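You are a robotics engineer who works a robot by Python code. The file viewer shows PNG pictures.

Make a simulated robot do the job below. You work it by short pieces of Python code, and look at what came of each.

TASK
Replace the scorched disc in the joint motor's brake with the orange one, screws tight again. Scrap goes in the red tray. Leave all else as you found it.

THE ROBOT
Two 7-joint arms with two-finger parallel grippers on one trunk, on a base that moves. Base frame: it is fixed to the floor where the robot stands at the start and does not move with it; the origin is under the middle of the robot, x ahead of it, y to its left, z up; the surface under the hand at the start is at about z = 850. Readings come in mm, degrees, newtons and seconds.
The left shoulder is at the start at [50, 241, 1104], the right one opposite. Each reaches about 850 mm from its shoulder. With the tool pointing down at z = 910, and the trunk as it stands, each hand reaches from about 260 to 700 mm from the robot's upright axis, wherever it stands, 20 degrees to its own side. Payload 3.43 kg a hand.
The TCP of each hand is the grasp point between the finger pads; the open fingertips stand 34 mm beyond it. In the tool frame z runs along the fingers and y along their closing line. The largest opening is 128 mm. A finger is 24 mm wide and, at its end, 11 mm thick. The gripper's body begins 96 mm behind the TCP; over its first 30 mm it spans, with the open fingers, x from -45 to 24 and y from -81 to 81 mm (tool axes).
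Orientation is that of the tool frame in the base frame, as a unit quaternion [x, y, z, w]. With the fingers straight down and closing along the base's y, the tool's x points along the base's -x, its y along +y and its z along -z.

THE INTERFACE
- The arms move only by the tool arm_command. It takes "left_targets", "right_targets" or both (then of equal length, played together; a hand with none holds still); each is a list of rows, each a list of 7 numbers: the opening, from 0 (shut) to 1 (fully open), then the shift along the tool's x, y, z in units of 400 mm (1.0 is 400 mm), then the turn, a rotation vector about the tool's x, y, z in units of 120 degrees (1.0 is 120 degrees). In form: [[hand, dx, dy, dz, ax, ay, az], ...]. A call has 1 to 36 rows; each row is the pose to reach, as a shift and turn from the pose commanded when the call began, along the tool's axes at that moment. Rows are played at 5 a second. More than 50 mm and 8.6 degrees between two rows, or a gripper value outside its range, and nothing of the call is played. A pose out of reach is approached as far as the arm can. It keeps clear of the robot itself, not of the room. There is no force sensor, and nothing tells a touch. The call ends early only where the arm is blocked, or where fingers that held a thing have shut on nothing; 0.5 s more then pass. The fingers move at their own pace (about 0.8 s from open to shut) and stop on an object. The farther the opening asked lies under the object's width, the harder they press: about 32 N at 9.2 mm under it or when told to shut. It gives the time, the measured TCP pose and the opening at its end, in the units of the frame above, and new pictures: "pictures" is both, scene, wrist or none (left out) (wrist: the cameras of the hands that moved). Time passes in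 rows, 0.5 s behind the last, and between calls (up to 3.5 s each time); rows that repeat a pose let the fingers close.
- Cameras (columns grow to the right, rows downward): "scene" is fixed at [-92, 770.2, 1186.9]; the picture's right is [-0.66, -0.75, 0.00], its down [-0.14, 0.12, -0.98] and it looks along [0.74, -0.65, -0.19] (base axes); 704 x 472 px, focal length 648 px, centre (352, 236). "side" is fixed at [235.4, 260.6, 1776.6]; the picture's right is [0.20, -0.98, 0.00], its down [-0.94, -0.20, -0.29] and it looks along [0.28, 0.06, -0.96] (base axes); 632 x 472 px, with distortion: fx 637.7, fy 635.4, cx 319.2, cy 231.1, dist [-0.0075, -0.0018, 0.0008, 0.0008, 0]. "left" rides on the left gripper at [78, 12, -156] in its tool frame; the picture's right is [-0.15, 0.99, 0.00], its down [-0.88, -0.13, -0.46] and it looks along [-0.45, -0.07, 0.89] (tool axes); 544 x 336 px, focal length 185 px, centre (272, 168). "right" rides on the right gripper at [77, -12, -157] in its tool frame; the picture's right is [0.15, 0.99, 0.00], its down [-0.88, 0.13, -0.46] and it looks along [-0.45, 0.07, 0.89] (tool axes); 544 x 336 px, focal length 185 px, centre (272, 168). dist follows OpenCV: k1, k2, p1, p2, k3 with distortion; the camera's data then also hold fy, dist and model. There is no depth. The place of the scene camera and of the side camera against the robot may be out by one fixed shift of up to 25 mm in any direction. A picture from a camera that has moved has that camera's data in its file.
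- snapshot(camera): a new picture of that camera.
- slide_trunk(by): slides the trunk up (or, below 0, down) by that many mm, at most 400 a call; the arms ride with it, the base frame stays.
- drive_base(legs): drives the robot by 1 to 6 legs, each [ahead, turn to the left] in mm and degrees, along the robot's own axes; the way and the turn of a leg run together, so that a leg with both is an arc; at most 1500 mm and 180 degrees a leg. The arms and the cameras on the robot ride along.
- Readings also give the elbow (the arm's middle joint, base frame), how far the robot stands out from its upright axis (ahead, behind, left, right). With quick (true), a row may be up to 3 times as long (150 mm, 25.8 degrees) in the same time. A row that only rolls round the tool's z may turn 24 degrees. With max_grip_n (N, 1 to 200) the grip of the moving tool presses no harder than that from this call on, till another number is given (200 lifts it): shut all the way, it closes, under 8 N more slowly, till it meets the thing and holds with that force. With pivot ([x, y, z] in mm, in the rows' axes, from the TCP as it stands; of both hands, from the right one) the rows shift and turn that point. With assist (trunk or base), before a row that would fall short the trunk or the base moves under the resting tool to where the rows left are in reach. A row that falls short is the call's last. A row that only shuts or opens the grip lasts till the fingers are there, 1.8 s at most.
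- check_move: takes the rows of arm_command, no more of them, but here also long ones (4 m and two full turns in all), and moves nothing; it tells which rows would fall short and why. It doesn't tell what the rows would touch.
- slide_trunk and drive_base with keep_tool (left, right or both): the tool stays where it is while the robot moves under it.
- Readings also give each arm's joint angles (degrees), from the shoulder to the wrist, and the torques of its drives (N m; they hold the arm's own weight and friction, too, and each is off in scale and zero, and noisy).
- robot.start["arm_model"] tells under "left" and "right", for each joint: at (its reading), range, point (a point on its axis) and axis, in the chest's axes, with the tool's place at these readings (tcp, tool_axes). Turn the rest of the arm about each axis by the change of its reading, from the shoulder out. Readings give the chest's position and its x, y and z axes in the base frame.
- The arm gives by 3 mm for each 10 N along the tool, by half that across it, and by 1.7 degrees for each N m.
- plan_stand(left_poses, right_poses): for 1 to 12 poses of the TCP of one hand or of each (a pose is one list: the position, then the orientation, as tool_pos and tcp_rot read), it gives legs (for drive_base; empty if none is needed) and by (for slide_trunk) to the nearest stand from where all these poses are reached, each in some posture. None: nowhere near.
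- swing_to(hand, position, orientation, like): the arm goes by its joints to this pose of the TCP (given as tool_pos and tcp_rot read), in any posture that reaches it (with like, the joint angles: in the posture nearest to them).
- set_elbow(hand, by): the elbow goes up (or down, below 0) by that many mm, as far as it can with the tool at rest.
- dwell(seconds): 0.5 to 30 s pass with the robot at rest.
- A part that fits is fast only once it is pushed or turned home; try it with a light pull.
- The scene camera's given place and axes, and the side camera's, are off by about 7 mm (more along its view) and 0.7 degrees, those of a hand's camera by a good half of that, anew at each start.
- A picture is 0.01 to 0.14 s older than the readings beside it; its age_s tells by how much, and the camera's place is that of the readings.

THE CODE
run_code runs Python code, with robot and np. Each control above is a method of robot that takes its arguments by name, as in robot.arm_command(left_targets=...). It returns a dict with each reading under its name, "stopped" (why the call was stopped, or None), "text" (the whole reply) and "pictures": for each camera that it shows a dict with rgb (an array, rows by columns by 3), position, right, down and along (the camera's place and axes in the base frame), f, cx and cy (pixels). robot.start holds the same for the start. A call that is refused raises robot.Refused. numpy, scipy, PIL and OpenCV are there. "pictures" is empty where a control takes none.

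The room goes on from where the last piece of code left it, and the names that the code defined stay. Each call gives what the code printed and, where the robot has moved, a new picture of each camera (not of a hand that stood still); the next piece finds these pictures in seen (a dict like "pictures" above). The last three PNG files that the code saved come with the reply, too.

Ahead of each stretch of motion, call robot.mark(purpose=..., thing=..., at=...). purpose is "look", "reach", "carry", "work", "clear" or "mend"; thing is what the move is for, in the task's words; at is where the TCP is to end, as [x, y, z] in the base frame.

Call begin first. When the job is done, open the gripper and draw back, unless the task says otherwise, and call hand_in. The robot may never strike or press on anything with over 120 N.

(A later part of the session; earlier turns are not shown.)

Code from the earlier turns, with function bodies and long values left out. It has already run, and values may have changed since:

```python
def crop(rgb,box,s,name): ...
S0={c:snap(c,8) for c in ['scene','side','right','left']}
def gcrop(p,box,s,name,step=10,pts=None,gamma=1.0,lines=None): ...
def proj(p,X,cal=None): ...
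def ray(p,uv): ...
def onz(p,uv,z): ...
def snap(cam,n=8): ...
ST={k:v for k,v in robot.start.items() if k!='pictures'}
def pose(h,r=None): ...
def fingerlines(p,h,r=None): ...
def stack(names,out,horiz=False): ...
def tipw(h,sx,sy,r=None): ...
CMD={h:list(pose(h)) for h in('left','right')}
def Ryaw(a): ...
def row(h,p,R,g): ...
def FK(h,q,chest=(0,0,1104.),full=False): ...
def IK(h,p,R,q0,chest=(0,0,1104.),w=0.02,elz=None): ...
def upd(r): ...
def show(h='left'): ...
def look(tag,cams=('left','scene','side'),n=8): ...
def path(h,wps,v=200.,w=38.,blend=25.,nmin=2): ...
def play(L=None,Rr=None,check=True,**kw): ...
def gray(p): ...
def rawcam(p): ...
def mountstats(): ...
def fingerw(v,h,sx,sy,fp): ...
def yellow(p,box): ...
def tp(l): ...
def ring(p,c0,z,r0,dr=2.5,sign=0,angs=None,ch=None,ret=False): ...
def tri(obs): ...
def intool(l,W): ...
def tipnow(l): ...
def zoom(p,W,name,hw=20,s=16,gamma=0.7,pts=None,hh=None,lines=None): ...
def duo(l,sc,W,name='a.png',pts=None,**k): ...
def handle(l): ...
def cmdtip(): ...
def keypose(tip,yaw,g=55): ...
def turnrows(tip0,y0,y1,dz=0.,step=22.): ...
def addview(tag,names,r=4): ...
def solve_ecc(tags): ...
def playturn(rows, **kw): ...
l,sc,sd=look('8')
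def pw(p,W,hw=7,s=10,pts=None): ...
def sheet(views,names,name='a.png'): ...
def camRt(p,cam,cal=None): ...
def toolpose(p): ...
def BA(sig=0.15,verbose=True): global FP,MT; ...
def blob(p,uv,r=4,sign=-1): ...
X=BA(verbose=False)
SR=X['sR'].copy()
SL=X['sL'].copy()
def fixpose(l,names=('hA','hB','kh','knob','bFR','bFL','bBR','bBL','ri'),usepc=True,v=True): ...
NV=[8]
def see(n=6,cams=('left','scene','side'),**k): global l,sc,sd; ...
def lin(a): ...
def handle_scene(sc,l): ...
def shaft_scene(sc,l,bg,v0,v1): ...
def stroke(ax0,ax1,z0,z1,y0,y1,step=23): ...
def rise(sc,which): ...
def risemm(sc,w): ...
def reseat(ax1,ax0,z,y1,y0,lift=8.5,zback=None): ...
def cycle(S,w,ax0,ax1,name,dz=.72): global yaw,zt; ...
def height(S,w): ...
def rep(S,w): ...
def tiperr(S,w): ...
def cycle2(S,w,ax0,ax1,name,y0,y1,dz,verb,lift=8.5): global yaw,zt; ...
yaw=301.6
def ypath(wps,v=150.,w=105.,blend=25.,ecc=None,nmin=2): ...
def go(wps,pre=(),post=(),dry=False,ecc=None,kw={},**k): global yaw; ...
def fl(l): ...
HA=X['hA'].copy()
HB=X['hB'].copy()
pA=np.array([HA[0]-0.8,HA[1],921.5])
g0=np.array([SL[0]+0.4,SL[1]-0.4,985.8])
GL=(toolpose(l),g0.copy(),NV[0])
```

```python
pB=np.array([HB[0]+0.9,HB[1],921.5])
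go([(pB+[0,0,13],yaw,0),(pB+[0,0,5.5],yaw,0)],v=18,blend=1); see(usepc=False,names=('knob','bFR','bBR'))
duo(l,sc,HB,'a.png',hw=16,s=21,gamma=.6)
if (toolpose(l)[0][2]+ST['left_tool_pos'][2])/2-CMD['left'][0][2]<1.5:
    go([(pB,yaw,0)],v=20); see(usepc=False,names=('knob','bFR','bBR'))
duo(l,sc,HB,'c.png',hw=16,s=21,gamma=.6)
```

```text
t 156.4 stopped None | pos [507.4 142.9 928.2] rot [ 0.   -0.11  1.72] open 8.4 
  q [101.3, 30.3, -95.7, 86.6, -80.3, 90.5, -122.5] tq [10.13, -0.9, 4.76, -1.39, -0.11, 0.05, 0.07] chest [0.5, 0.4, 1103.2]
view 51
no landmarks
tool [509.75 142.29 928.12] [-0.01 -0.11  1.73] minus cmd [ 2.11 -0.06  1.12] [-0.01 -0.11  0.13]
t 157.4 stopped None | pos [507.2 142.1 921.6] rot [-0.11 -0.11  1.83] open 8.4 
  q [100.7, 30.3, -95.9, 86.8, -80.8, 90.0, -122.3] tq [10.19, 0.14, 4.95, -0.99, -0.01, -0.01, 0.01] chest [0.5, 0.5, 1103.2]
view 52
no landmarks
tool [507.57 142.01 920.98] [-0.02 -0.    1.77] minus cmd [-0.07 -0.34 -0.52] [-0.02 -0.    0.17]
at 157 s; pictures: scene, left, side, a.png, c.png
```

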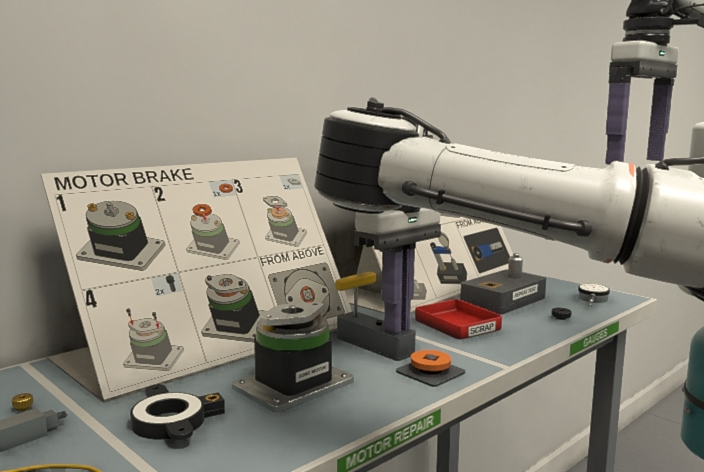

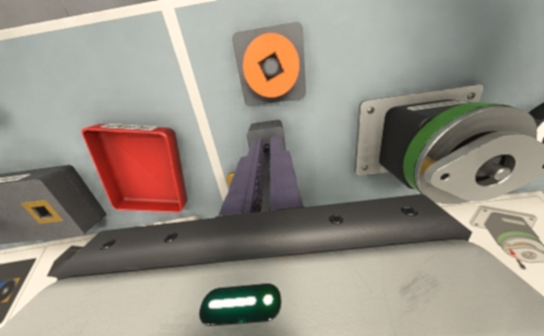

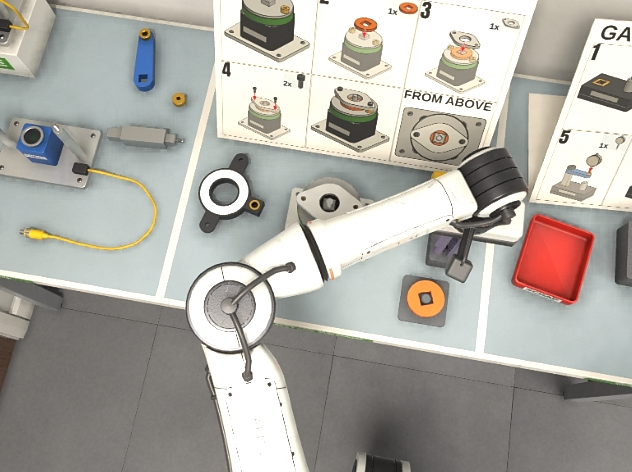

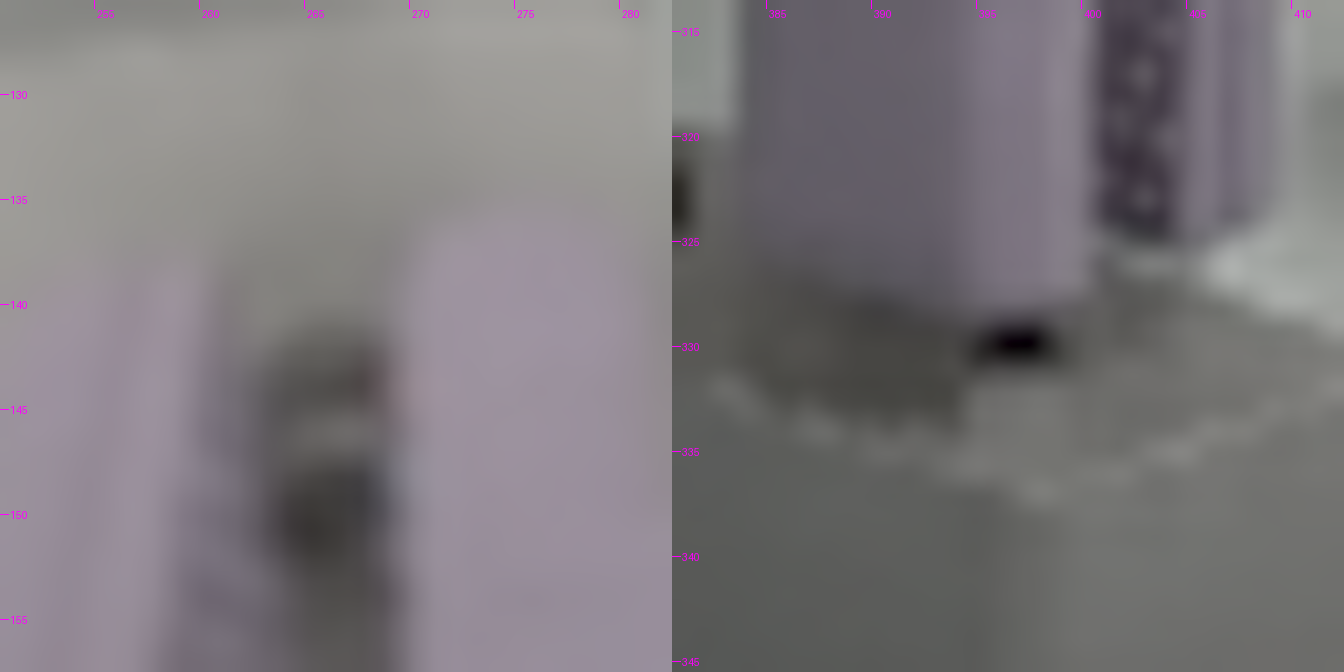

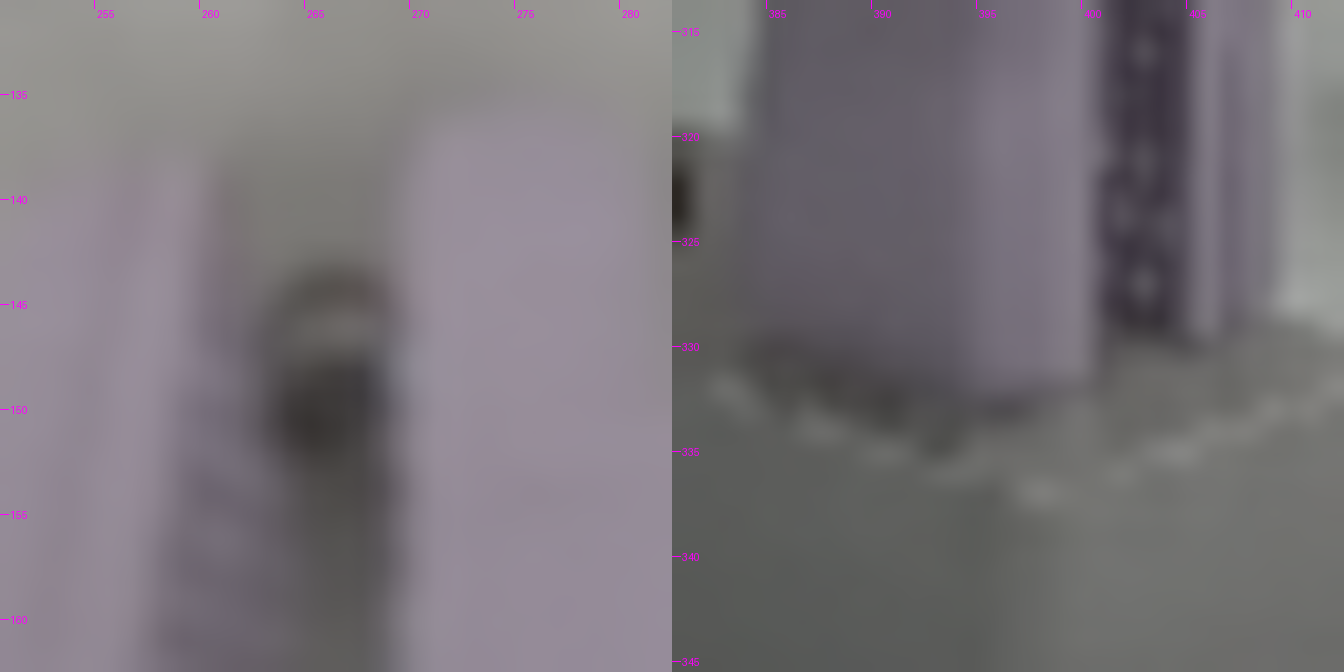

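```python
from scipy.spatial import ConvexHull
PC=X['pc'].copy(); MY=np.degrees(np.arctan2(-(SL-SR)[0],(SL-SR)[1])); print(MY,np.linalg.norm(SL-SR),(SL+SR)/2,PC)
def circ(c,r,z,n=48): a=np.linspace(0,2*np.pi,n+1); return np.stack([c[0]+r*np.cos(a),c[1]+r*np.sin(a),0*a+z],1)
def plate(c,ya,z,R1=28,R2=9.5,d=36.8):
    u=np.array([-np.sin(np.radians(ya)),np.cos(np.radians(ya))]); P=np.vstack([circ(c,R1,z),circ(c[:2]+d*u,R2,z),circ(c[:2]-d*u,R2,z)]); h=ConvexHull(P[:,:2]).vertices
    return P[np.r_[h,h[0]]]
zoom(S0['side'],PC,'a.png',hw=42,hh=34,s=14,lines=[plate(PC,MY,949.6),circ(PC,42.5,933)],gamma=1.3)
zoom(sc,PC-[0,0,10],'b.png',hw=42,hh=24,s=16,lines=[plate(PC,MY,949.6),plate(PC,MY,941.6),circ(PC,42.5,933),circ(PC,27.5,933),circ(SL,7,933)])
# table height from the feet of the block and of the motor's base
for nm,a,b in[('block',(396.8,359.9),(426.0,263.6)),('base',(274.5,410.8),(283.0,245.3)),('stand',(434,385.6),(398,319.0)),('tape',(505.5,366.3),(478,346))]:
    print(nm,tri([(S0['scene'],a),(S0['side'],b)]))
```

```text
1.3874338787241827 73.61828993159357 [521.79 317.44 955.13] [521.91 317.41 949.58]
  resid [[0.28, 0.05], [-0.13, -0.23]]
block [488.94 159.88 850.41]
  resid [[1.05, 0.25], [-0.48, -0.67]]
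base [474.79 378.87 850.49]
  resid [[0.04, 0.01], [-0.01, -0.03]]
stand [396.86 187.52 851.18]
  resid [[-2.58, -0.29], [1.04, 2.23]]
tape [378.23  64.58 849.48]
at 157 s; pictures: a.png, b.png
```

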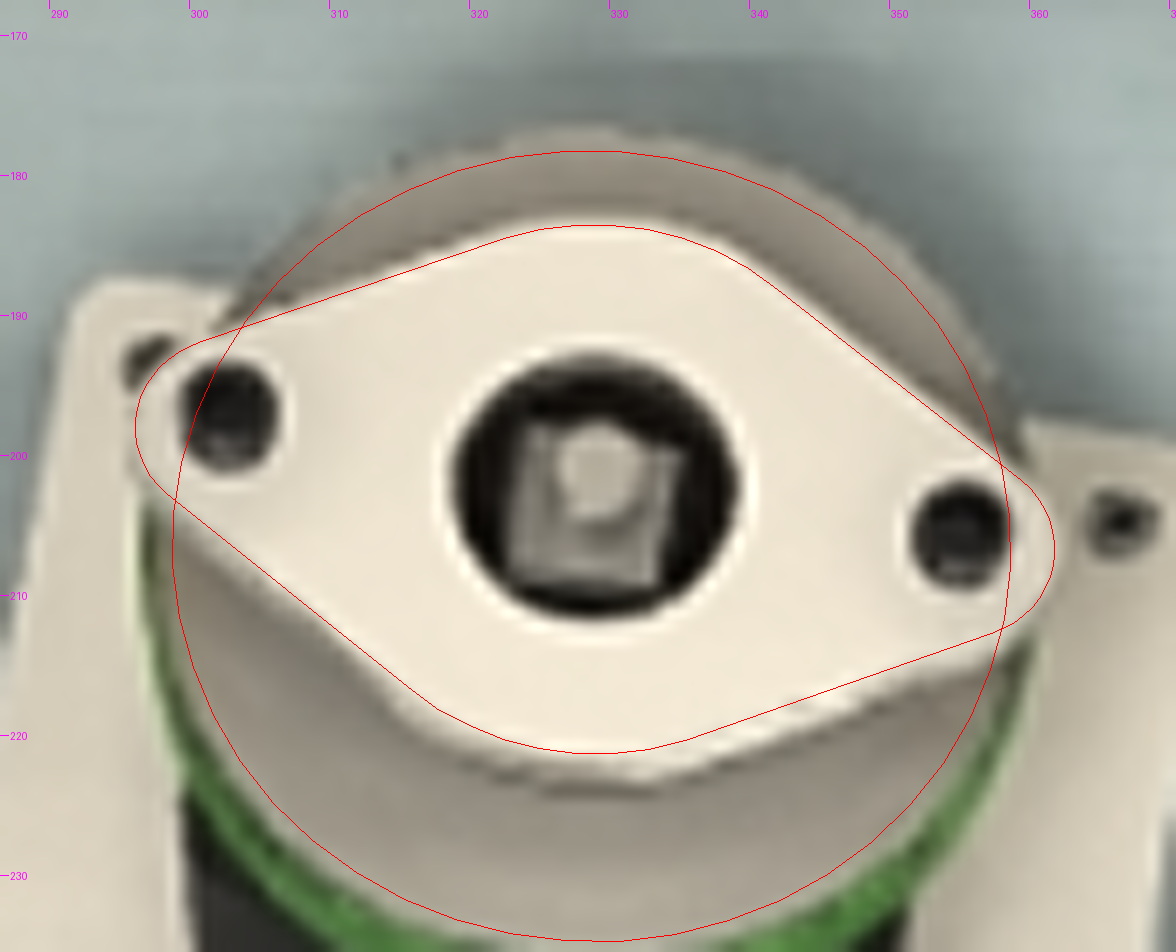

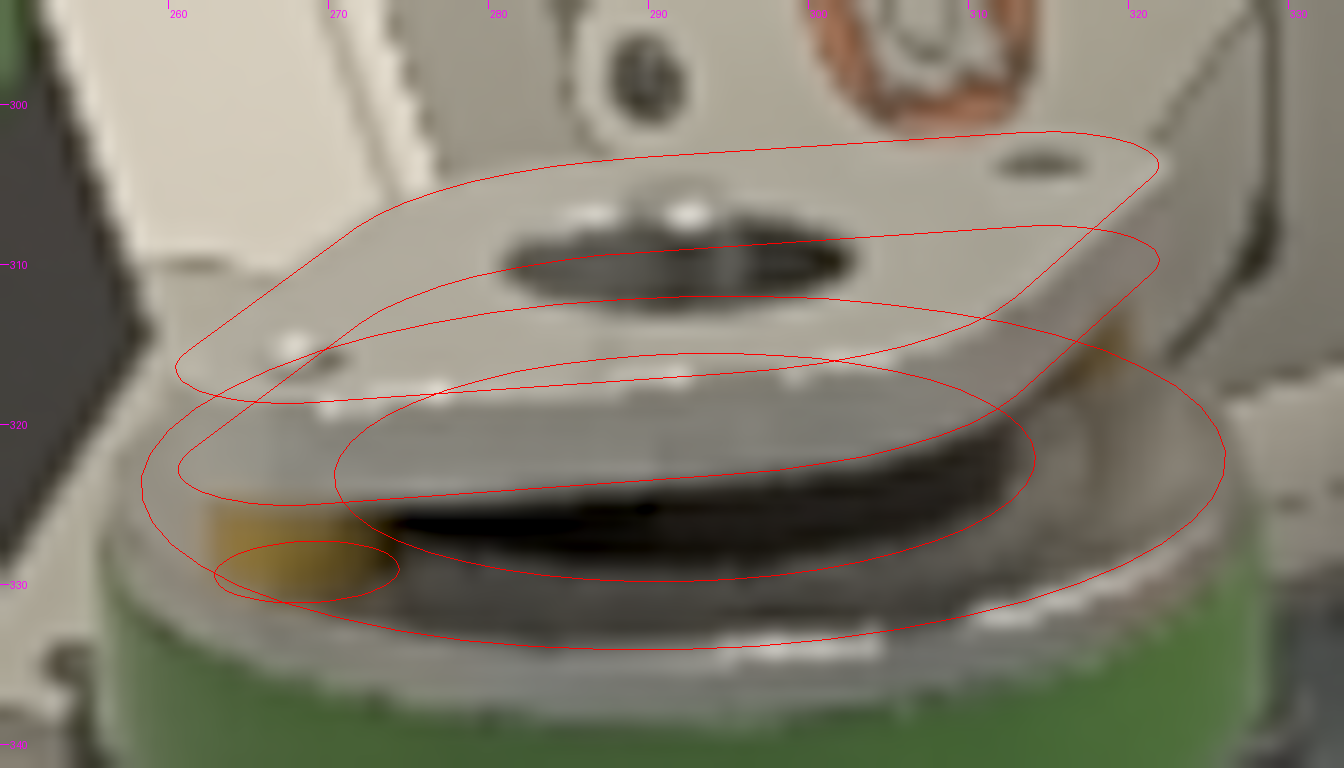

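```python
robot.mark(purpose='clear',thing='left screw',at=(pB+[0,0,30]).tolist())
playturn([(pB,Ryaw(yaw),22)])
PC=np.array([521.85,317.42,949.6])
robot.mark(purpose='reach',thing='brake plate',at=[PC[0],PC[1],976])
go([(pB+[0,0,45],yaw,26,100),([512,205,1008],1.4,70),([PC[0],PC[1],1008],1.4,106),([PC[0],PC[1],992],1.4,106,60)],blend=20)
see(names=('knob','bFR','bFL','ri'))
zoom(l,PC,'a.png',hw=65,hh=40,s=10,lines=fl(l)+[plate(PC,MY,949.6,28.5,10)],gamma=1); zoom(sc,(HA+HB)/2,'t1.png',pts=[HA,HB]); zoom(sd,(HA+HB)/2,'t2.png',pts=[HA,HB]); stack(['t1.png','t2.png'],'b.png',True)
def plateholes(l,c,ya,z):
    u=np.array([-np.sin(np.radians(ya)),np.cos(np.radians(ya)),0]); c=np.array([c[0],c[1],z])
    a,b=[onz(l,blob(l,proj(l,c+s*36.8*u),5),z) for s in(1,-1)]
    return a,b,(a+b)/2,round(np.degrees(np.arctan2(-(a-b)[0],(a-b)[1])),2),round(np.linalg.norm(a-b),2)
print(plateholes(l,PC,MY,949.6),ring(l,PC,949.6,13.3,sign=1))
```

```text
t 161.3 stopped None | pos [522.4 318.  993. ] rot [0.   0.11 1.6 ] open 105.9 
  q [108.4, 47.7, -95.7, 79.4, -79.2, 100.2, -146.4] tq [9.27, -3.72, 4.77, -0.84, -0.03, -0.03, 0.08] chest [-0.1, -0.8, 1104.4]
view 53
fix ['knob', 'bFR', 'bFL', 'ri', 'pc'] [-0.81 -0.67  0.38  0.07  0.01 -0.02] rms 0.12
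tool [522.19 318.02 993.22] [0.09 0.1  1.65] minus cmd [0.34 0.6  1.22] [0.09 0.1  0.25]
(array([521.02, 354.45, 949.6 ]), array([523.03, 280.43, 949.6 ]), array([522.02, 317.44, 949.6 ]), np.float64(1.55), np.float64(74.05)) (array([521.91, 317.46, 949.6 ]), np.float64(13.504893906112374), np.float64(0.17771520760025386))
at 161 s; pictures: scene, left, side, a.png, b.png
```

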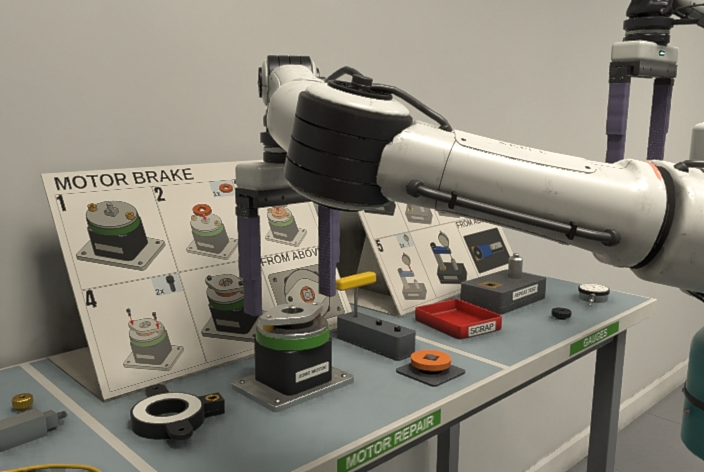

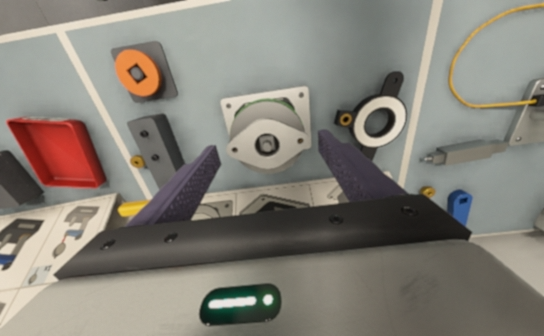

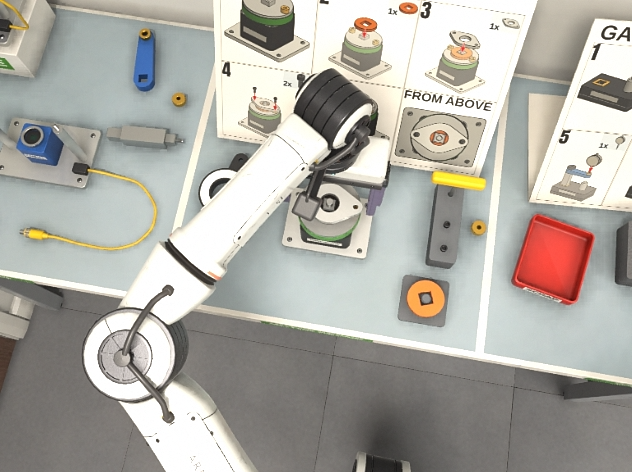

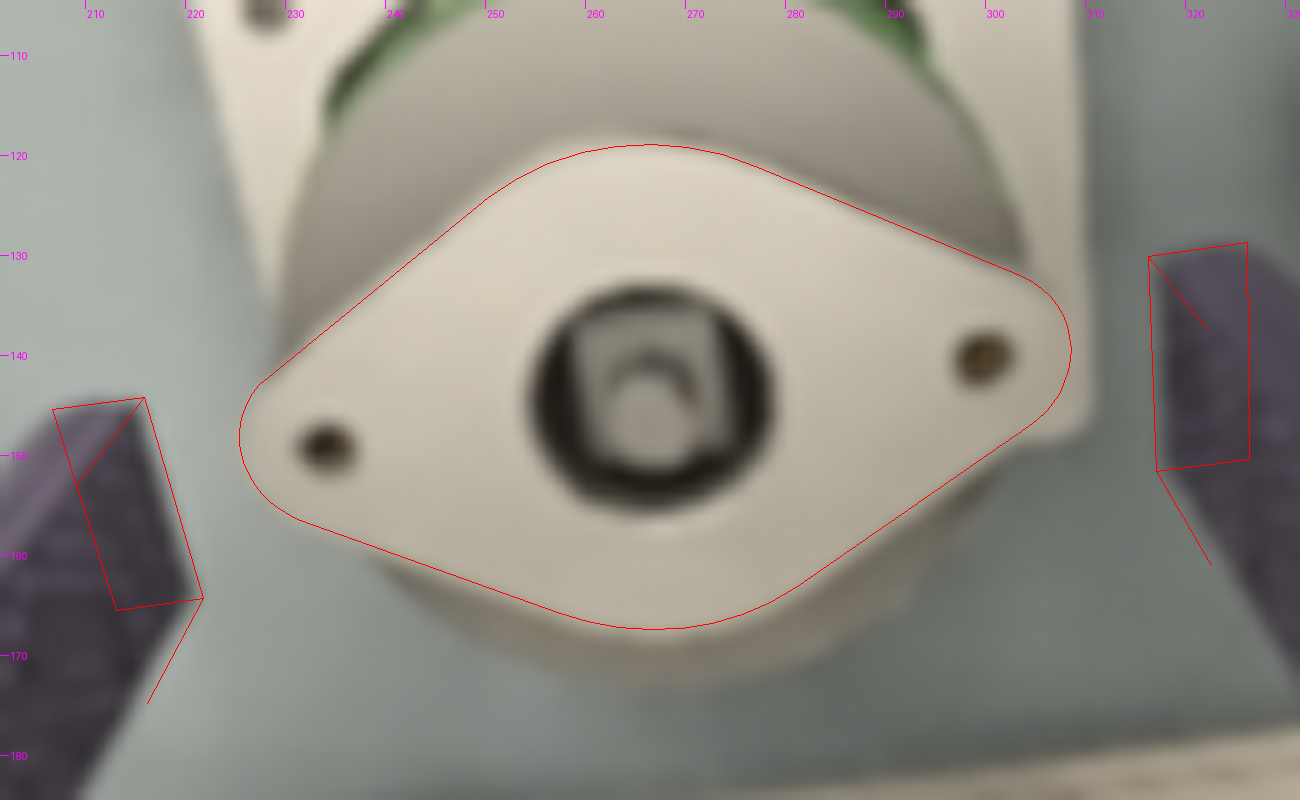

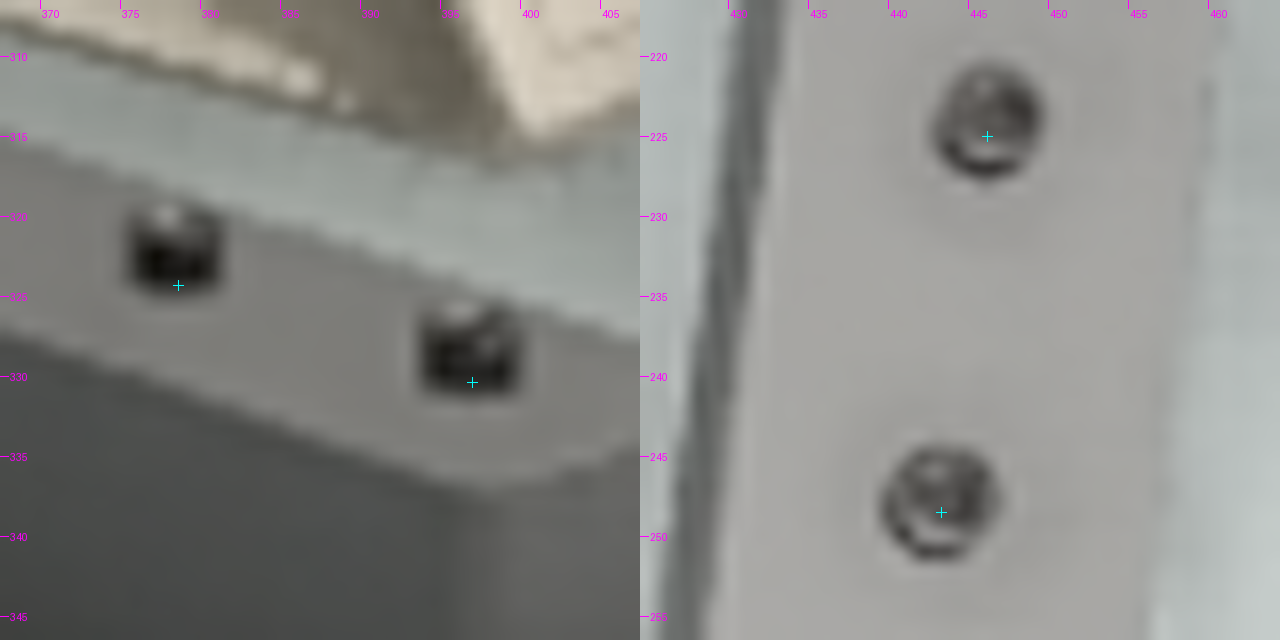

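```python
gP=np.array([PC[0]-0.2,PC[1]-0.5,975.4])
go([(gP,1.3,101)],v=35,post=[96,90,75]); see(names=('knob','bFR','bFL','ri'),usepc=False); GP=(toolpose(l),gP.copy(),NV[0])
print(plateholes(l,PC,MY,949.6),ring(l,PC,949.6,13.3,sign=1))
zoom(l,PC,'a.png',hw=65,hh=40,s=10,lines=[plate(PC,MY,949.6,28.5,10)],gamma=1); zoom(sc,PC,'b.png',hw=60,hh=30,s=11)
```

```text
t 163.7 stopped None | pos [521.7 317.5 975.9] rot [0.   0.23 1.03] open 92.9 
  q [106.7, 48.4, -96.0, 80.7, -80.0, 98.4, -146.5] tq [9.7, -2.59, 4.74, -1.12, 0.0, 0.04, 0.08] chest [-0.1, -0.8, 1104.4]
view 54
fix ['knob', 'bFR', 'bFL', 'ri'] [ 0.19  0.23 -0.34  0.03 -0.01 -0.07] rms 0.05
tool [522.01 317.82 975.71] [-0.01  0.15  1.13] minus cmd [0.36 0.9  0.31] [-0.01  0.15 -0.17]
(array([520.96, 354.61, 949.6 ]), array([522.7 , 281.07, 949.6 ]), array([521.83, 317.84, 949.6 ]), np.float64(1.35), np.float64(73.57)) (array([521.65, 317.86, 949.6 ]), np.float64(13.4840514544097), np.float64(0.1484904137073413))
at 164 s; pictures: scene, left, side, a.png, b.png
```

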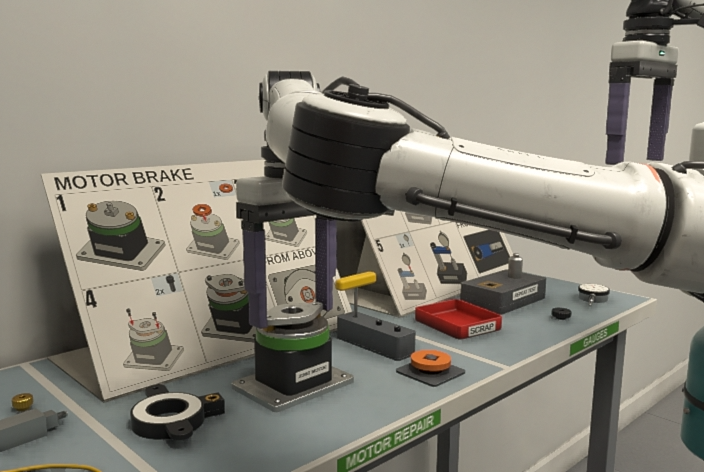

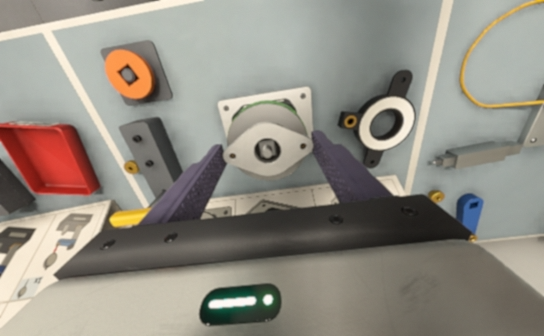

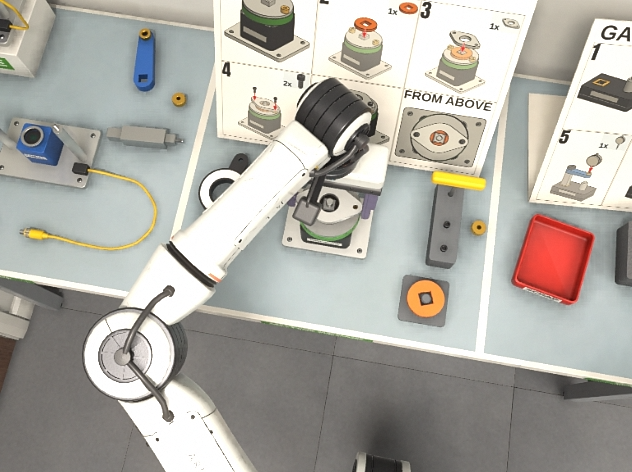

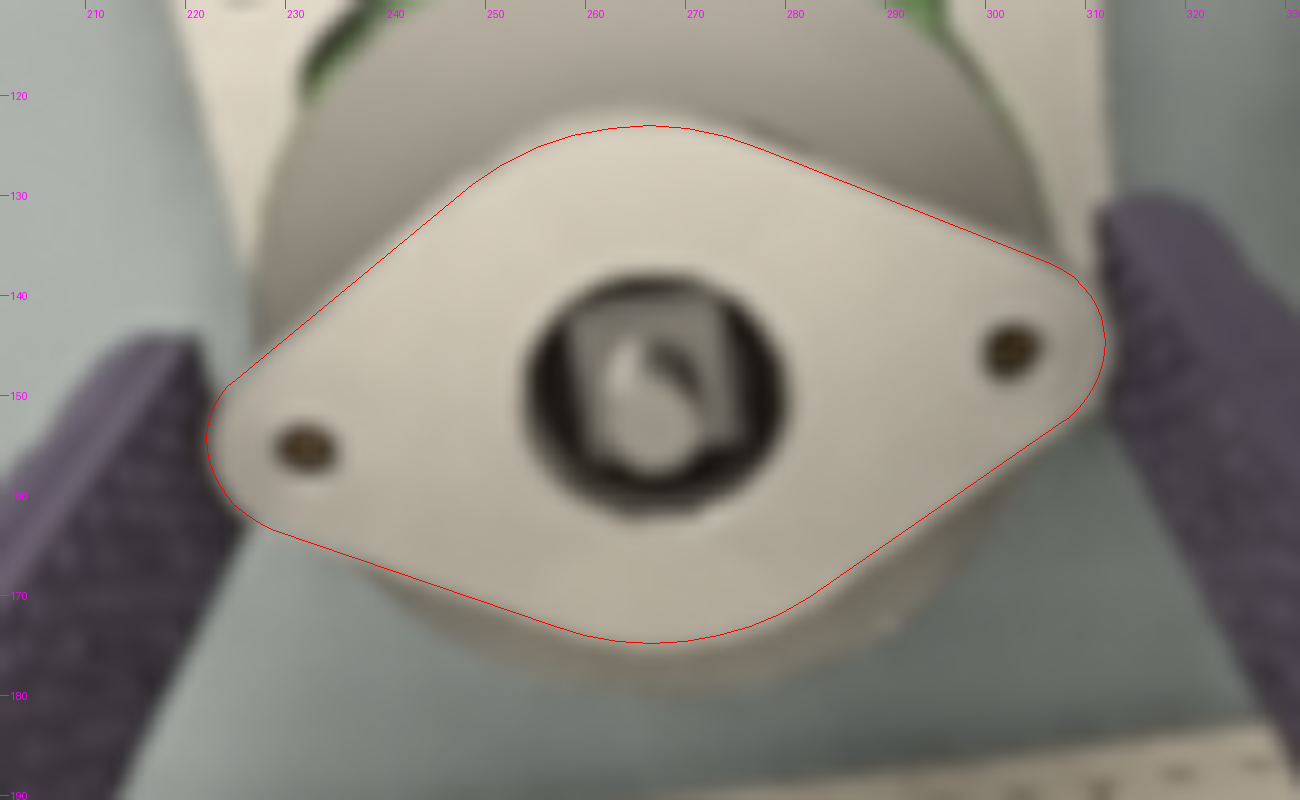

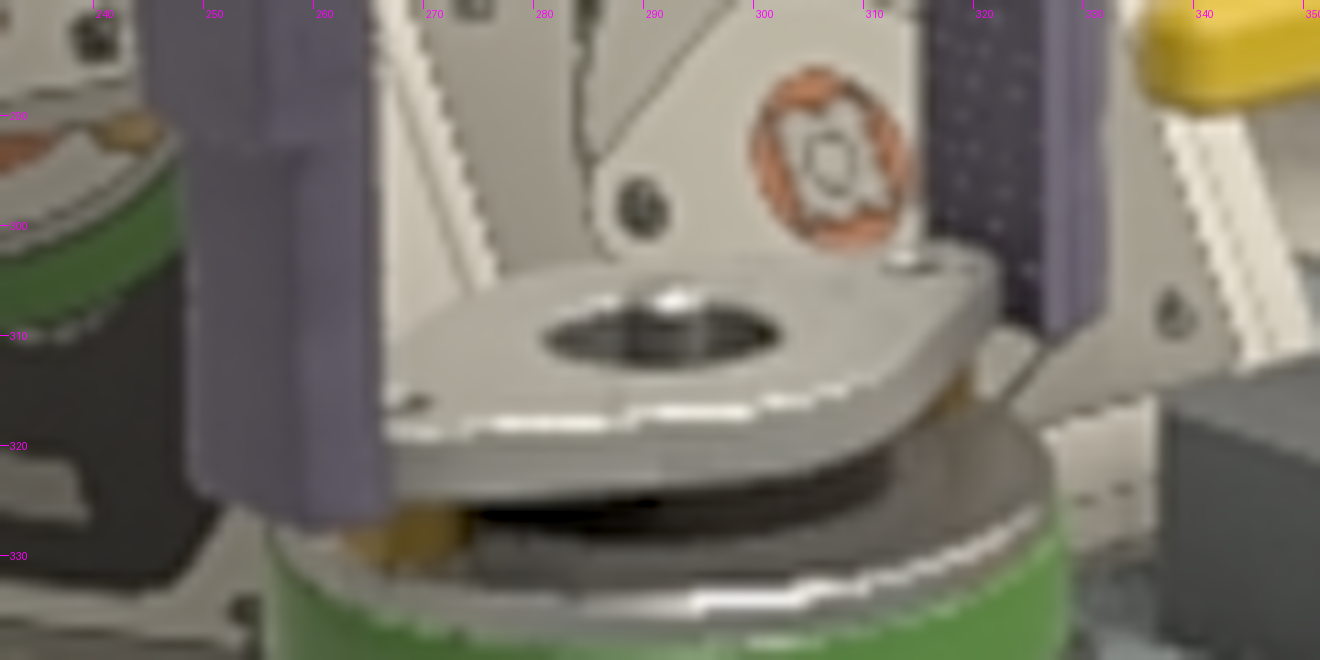

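```python
pP=np.array([418.,315.,884.2])
robot.mark(purpose='carry',thing='brake plate to the mat',at=pP.tolist())
go([(gP+[0,0,32],yaw,75,60),([pP[0],pP[1],1007],yaw,75),(pP+[0,0,14],yaw,75),(pP,yaw,75,25)],blend=14,v=130)
see(names=('bFR','bFL','ri'),usepc=False)
print(plateholes(l,pP,MY,858.2),ring(l,pP,858.2,13.3,sign=1))
zoom(l,pP-[0,0,26],'a.png',hw=65,hh=40,s=10,lines=[plate(pP,MY,858.2,28.5,10)],gamma=1); zoom(sc,pP-[0,0,26],'b.png',hw=60,hh=30,s=11,lines=[plate(pP,MY,850.3,28.5,10)]); zoom(sc,PC,'c.png',hw=45,hh=30,s=14)
```

```text
t 167.2 stopped None | pos [418.2 315.2 884. ] rot [0.11 0.11 1.03] open 92.9 
  q [100.0, 65.7, -99.0, 111.6, -86.1, 88.7, -133.4] tq [7.36, -1.4, 4.97, -0.21, -0.02, -0.03, 0.01] chest [-0.1, -0.8, 1104.9]
view 55
fix ['bFL'] [-0.04  0.41  0.06  0.01 -0.    0.01] rms 0.02
tool [417.85 315.96 885.2 ] [-0.02  0.17  1.1 ] minus cmd [-0.15  0.96  1.  ] [-0.02  0.17 -0.2 ]
(array([417.15, 353.22, 858.2 ]), array([418.92, 278.77, 858.2 ]), array([418.03, 316.  , 858.2 ]), np.float64(1.36), np.float64(74.47)) (array([417.96, 316.  , 858.2 ]), np.float64(14.002163339273093), np.float64(0.22752878961081388))
at 167 s; pictures: scene, left, side, a.png, b.png, c.png
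```

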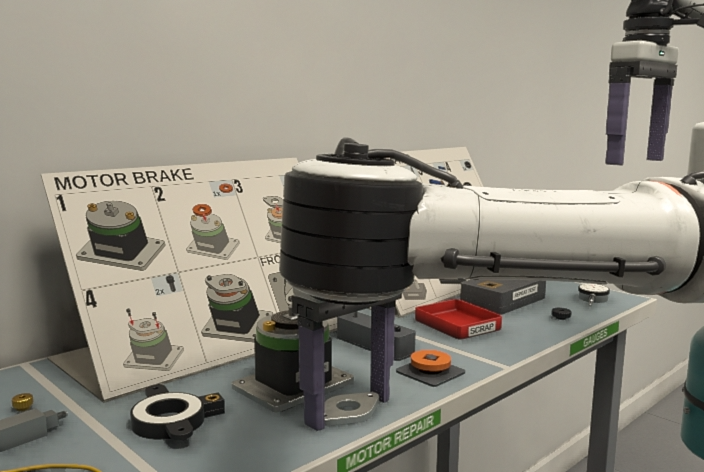

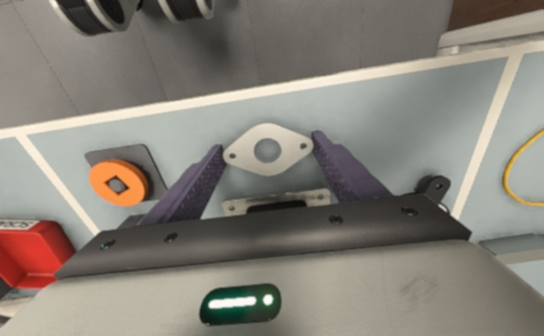

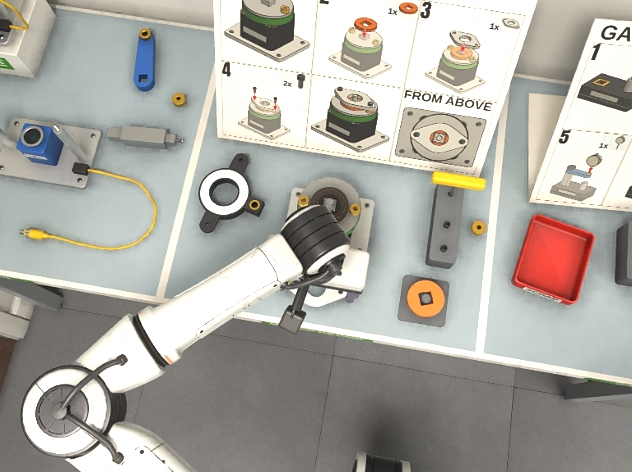

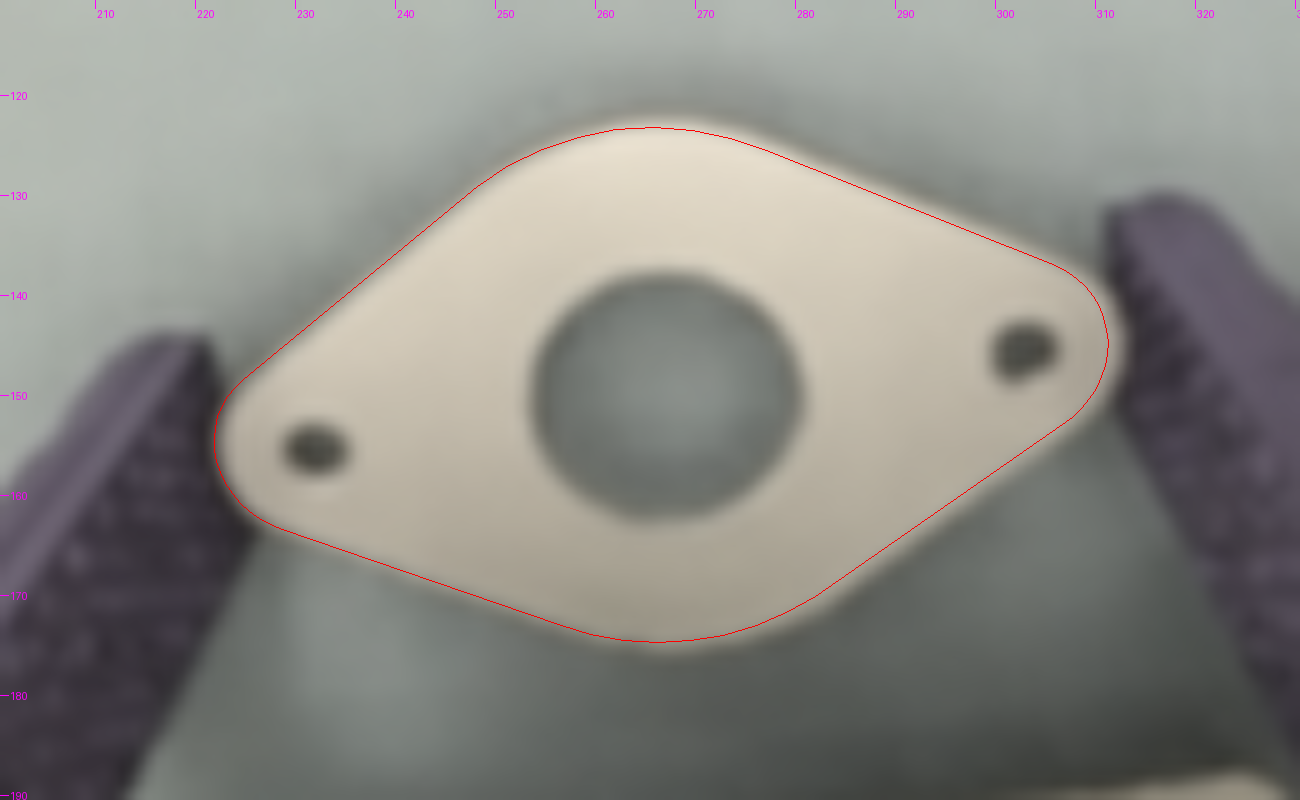

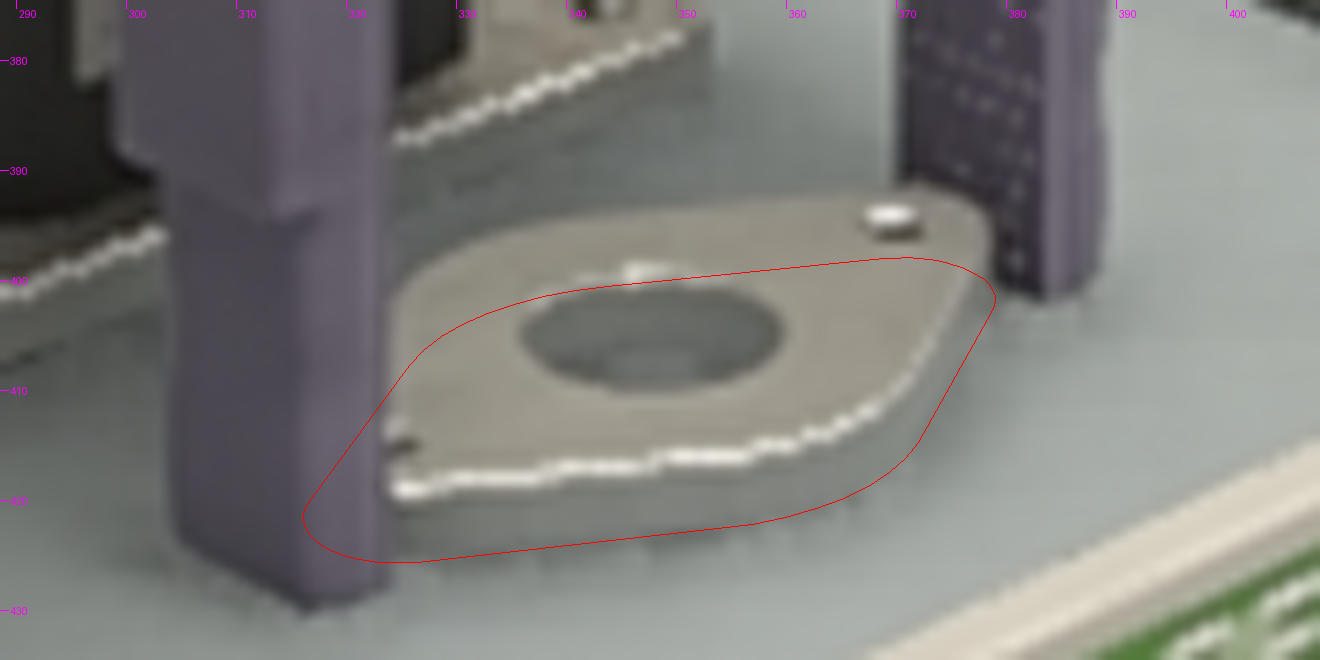

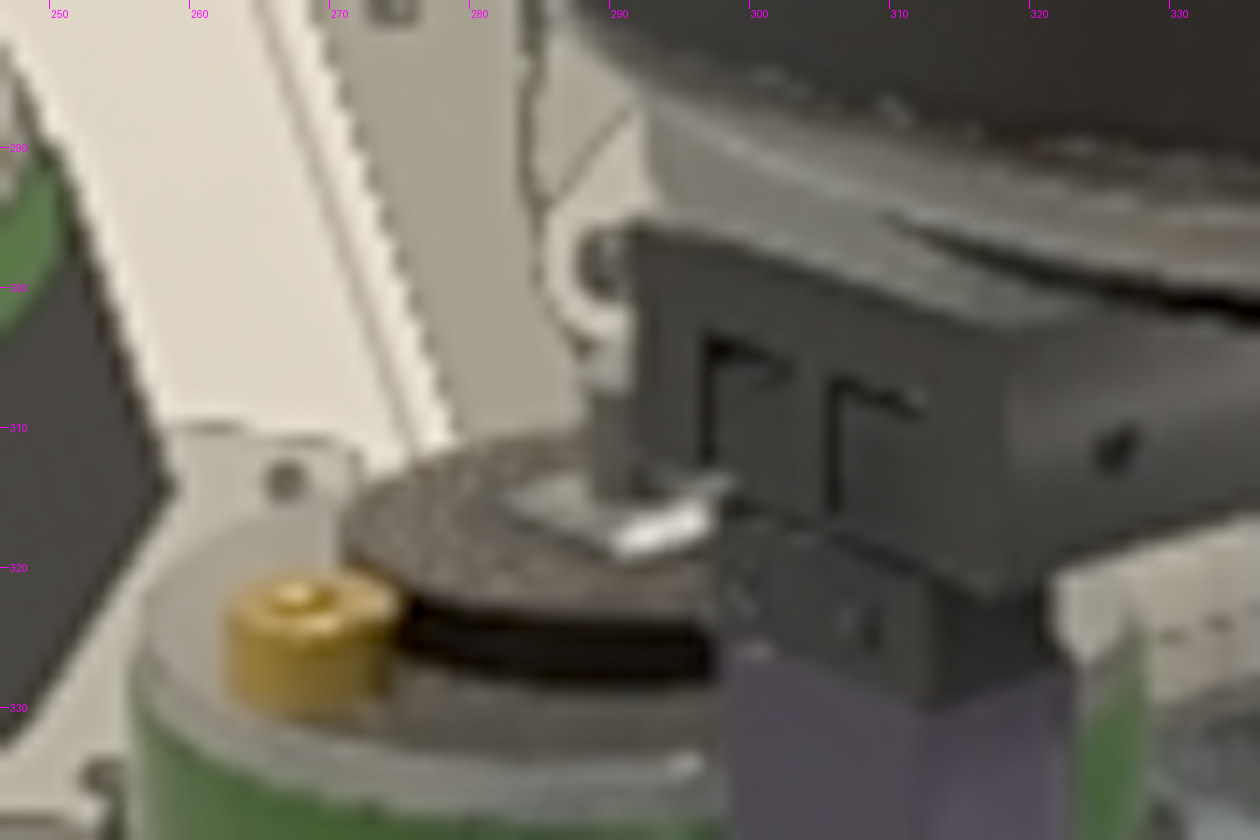

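```python
SIDE_OLD=sd
robot.mark(purpose='clear',thing='brake plate',at=(pP+[0,0,30]).tolist())
playturn([(pP,Ryaw(yaw),104)])
robot.mark(purpose='reach',thing='scorched disc',at=[PC[0],PC[1],968.3])
W=[(pP+[0,0,25],yaw,104,90),(pP+[0,0,122],46,85),([PC[0],PC[1],1006],91.4,66),([PC[0],PC[1],984],91.4,66,60)]
go(W,blend=18)
see(names=('knob','bFR','bFL','bBR','bBL','ri'),usepc=False)
zoom(l,PC-[0,0,9],'a.png',hw=60,hh=48,s=11,lines=fl(l)+[circ(PC,27,940.8),circ(SL,7,941.8),circ(SR,7,941.8)],gamma=.8); zoom(sc,PC,'b.png',hw=60,hh=32,s=11,lines=fl(l)+[circ(PC,27,940.8),circ(PC,27,933.7)]); zoom(SIDE_OLD,PC,'c.png',hw=45,hh=30,s=14,pts=[[*SL[:2],941.8],[*SR[:2],941.8]])
```

```text
t 170.9 stopped None | pos [524.5 318.4 985.5] rot [-0.    0.13 91.46] open 66.9 
  q [109.5, 47.7, -98.9, 79.6, -78.0, 97.9, -56.8] tq [9.95, -2.62, 4.83, -1.21, -0.04, -0.05, 0.02] chest [-0.1, -0.8, 1104.8]
view 56
fix ['bFR', 'bBR', 'ri'] [ 0.58 -0.01 -0.55 -0.02 -0.03 -0.06] rms 0.05
tool [523.58 318.21 985.05] [-0.14  0.19 91.55] minus cmd [1.73 0.79 1.05] [-0.21  0.03  0.15]
at 171 s; pictures: scene, left, side, a.png, b.png, c.png
```

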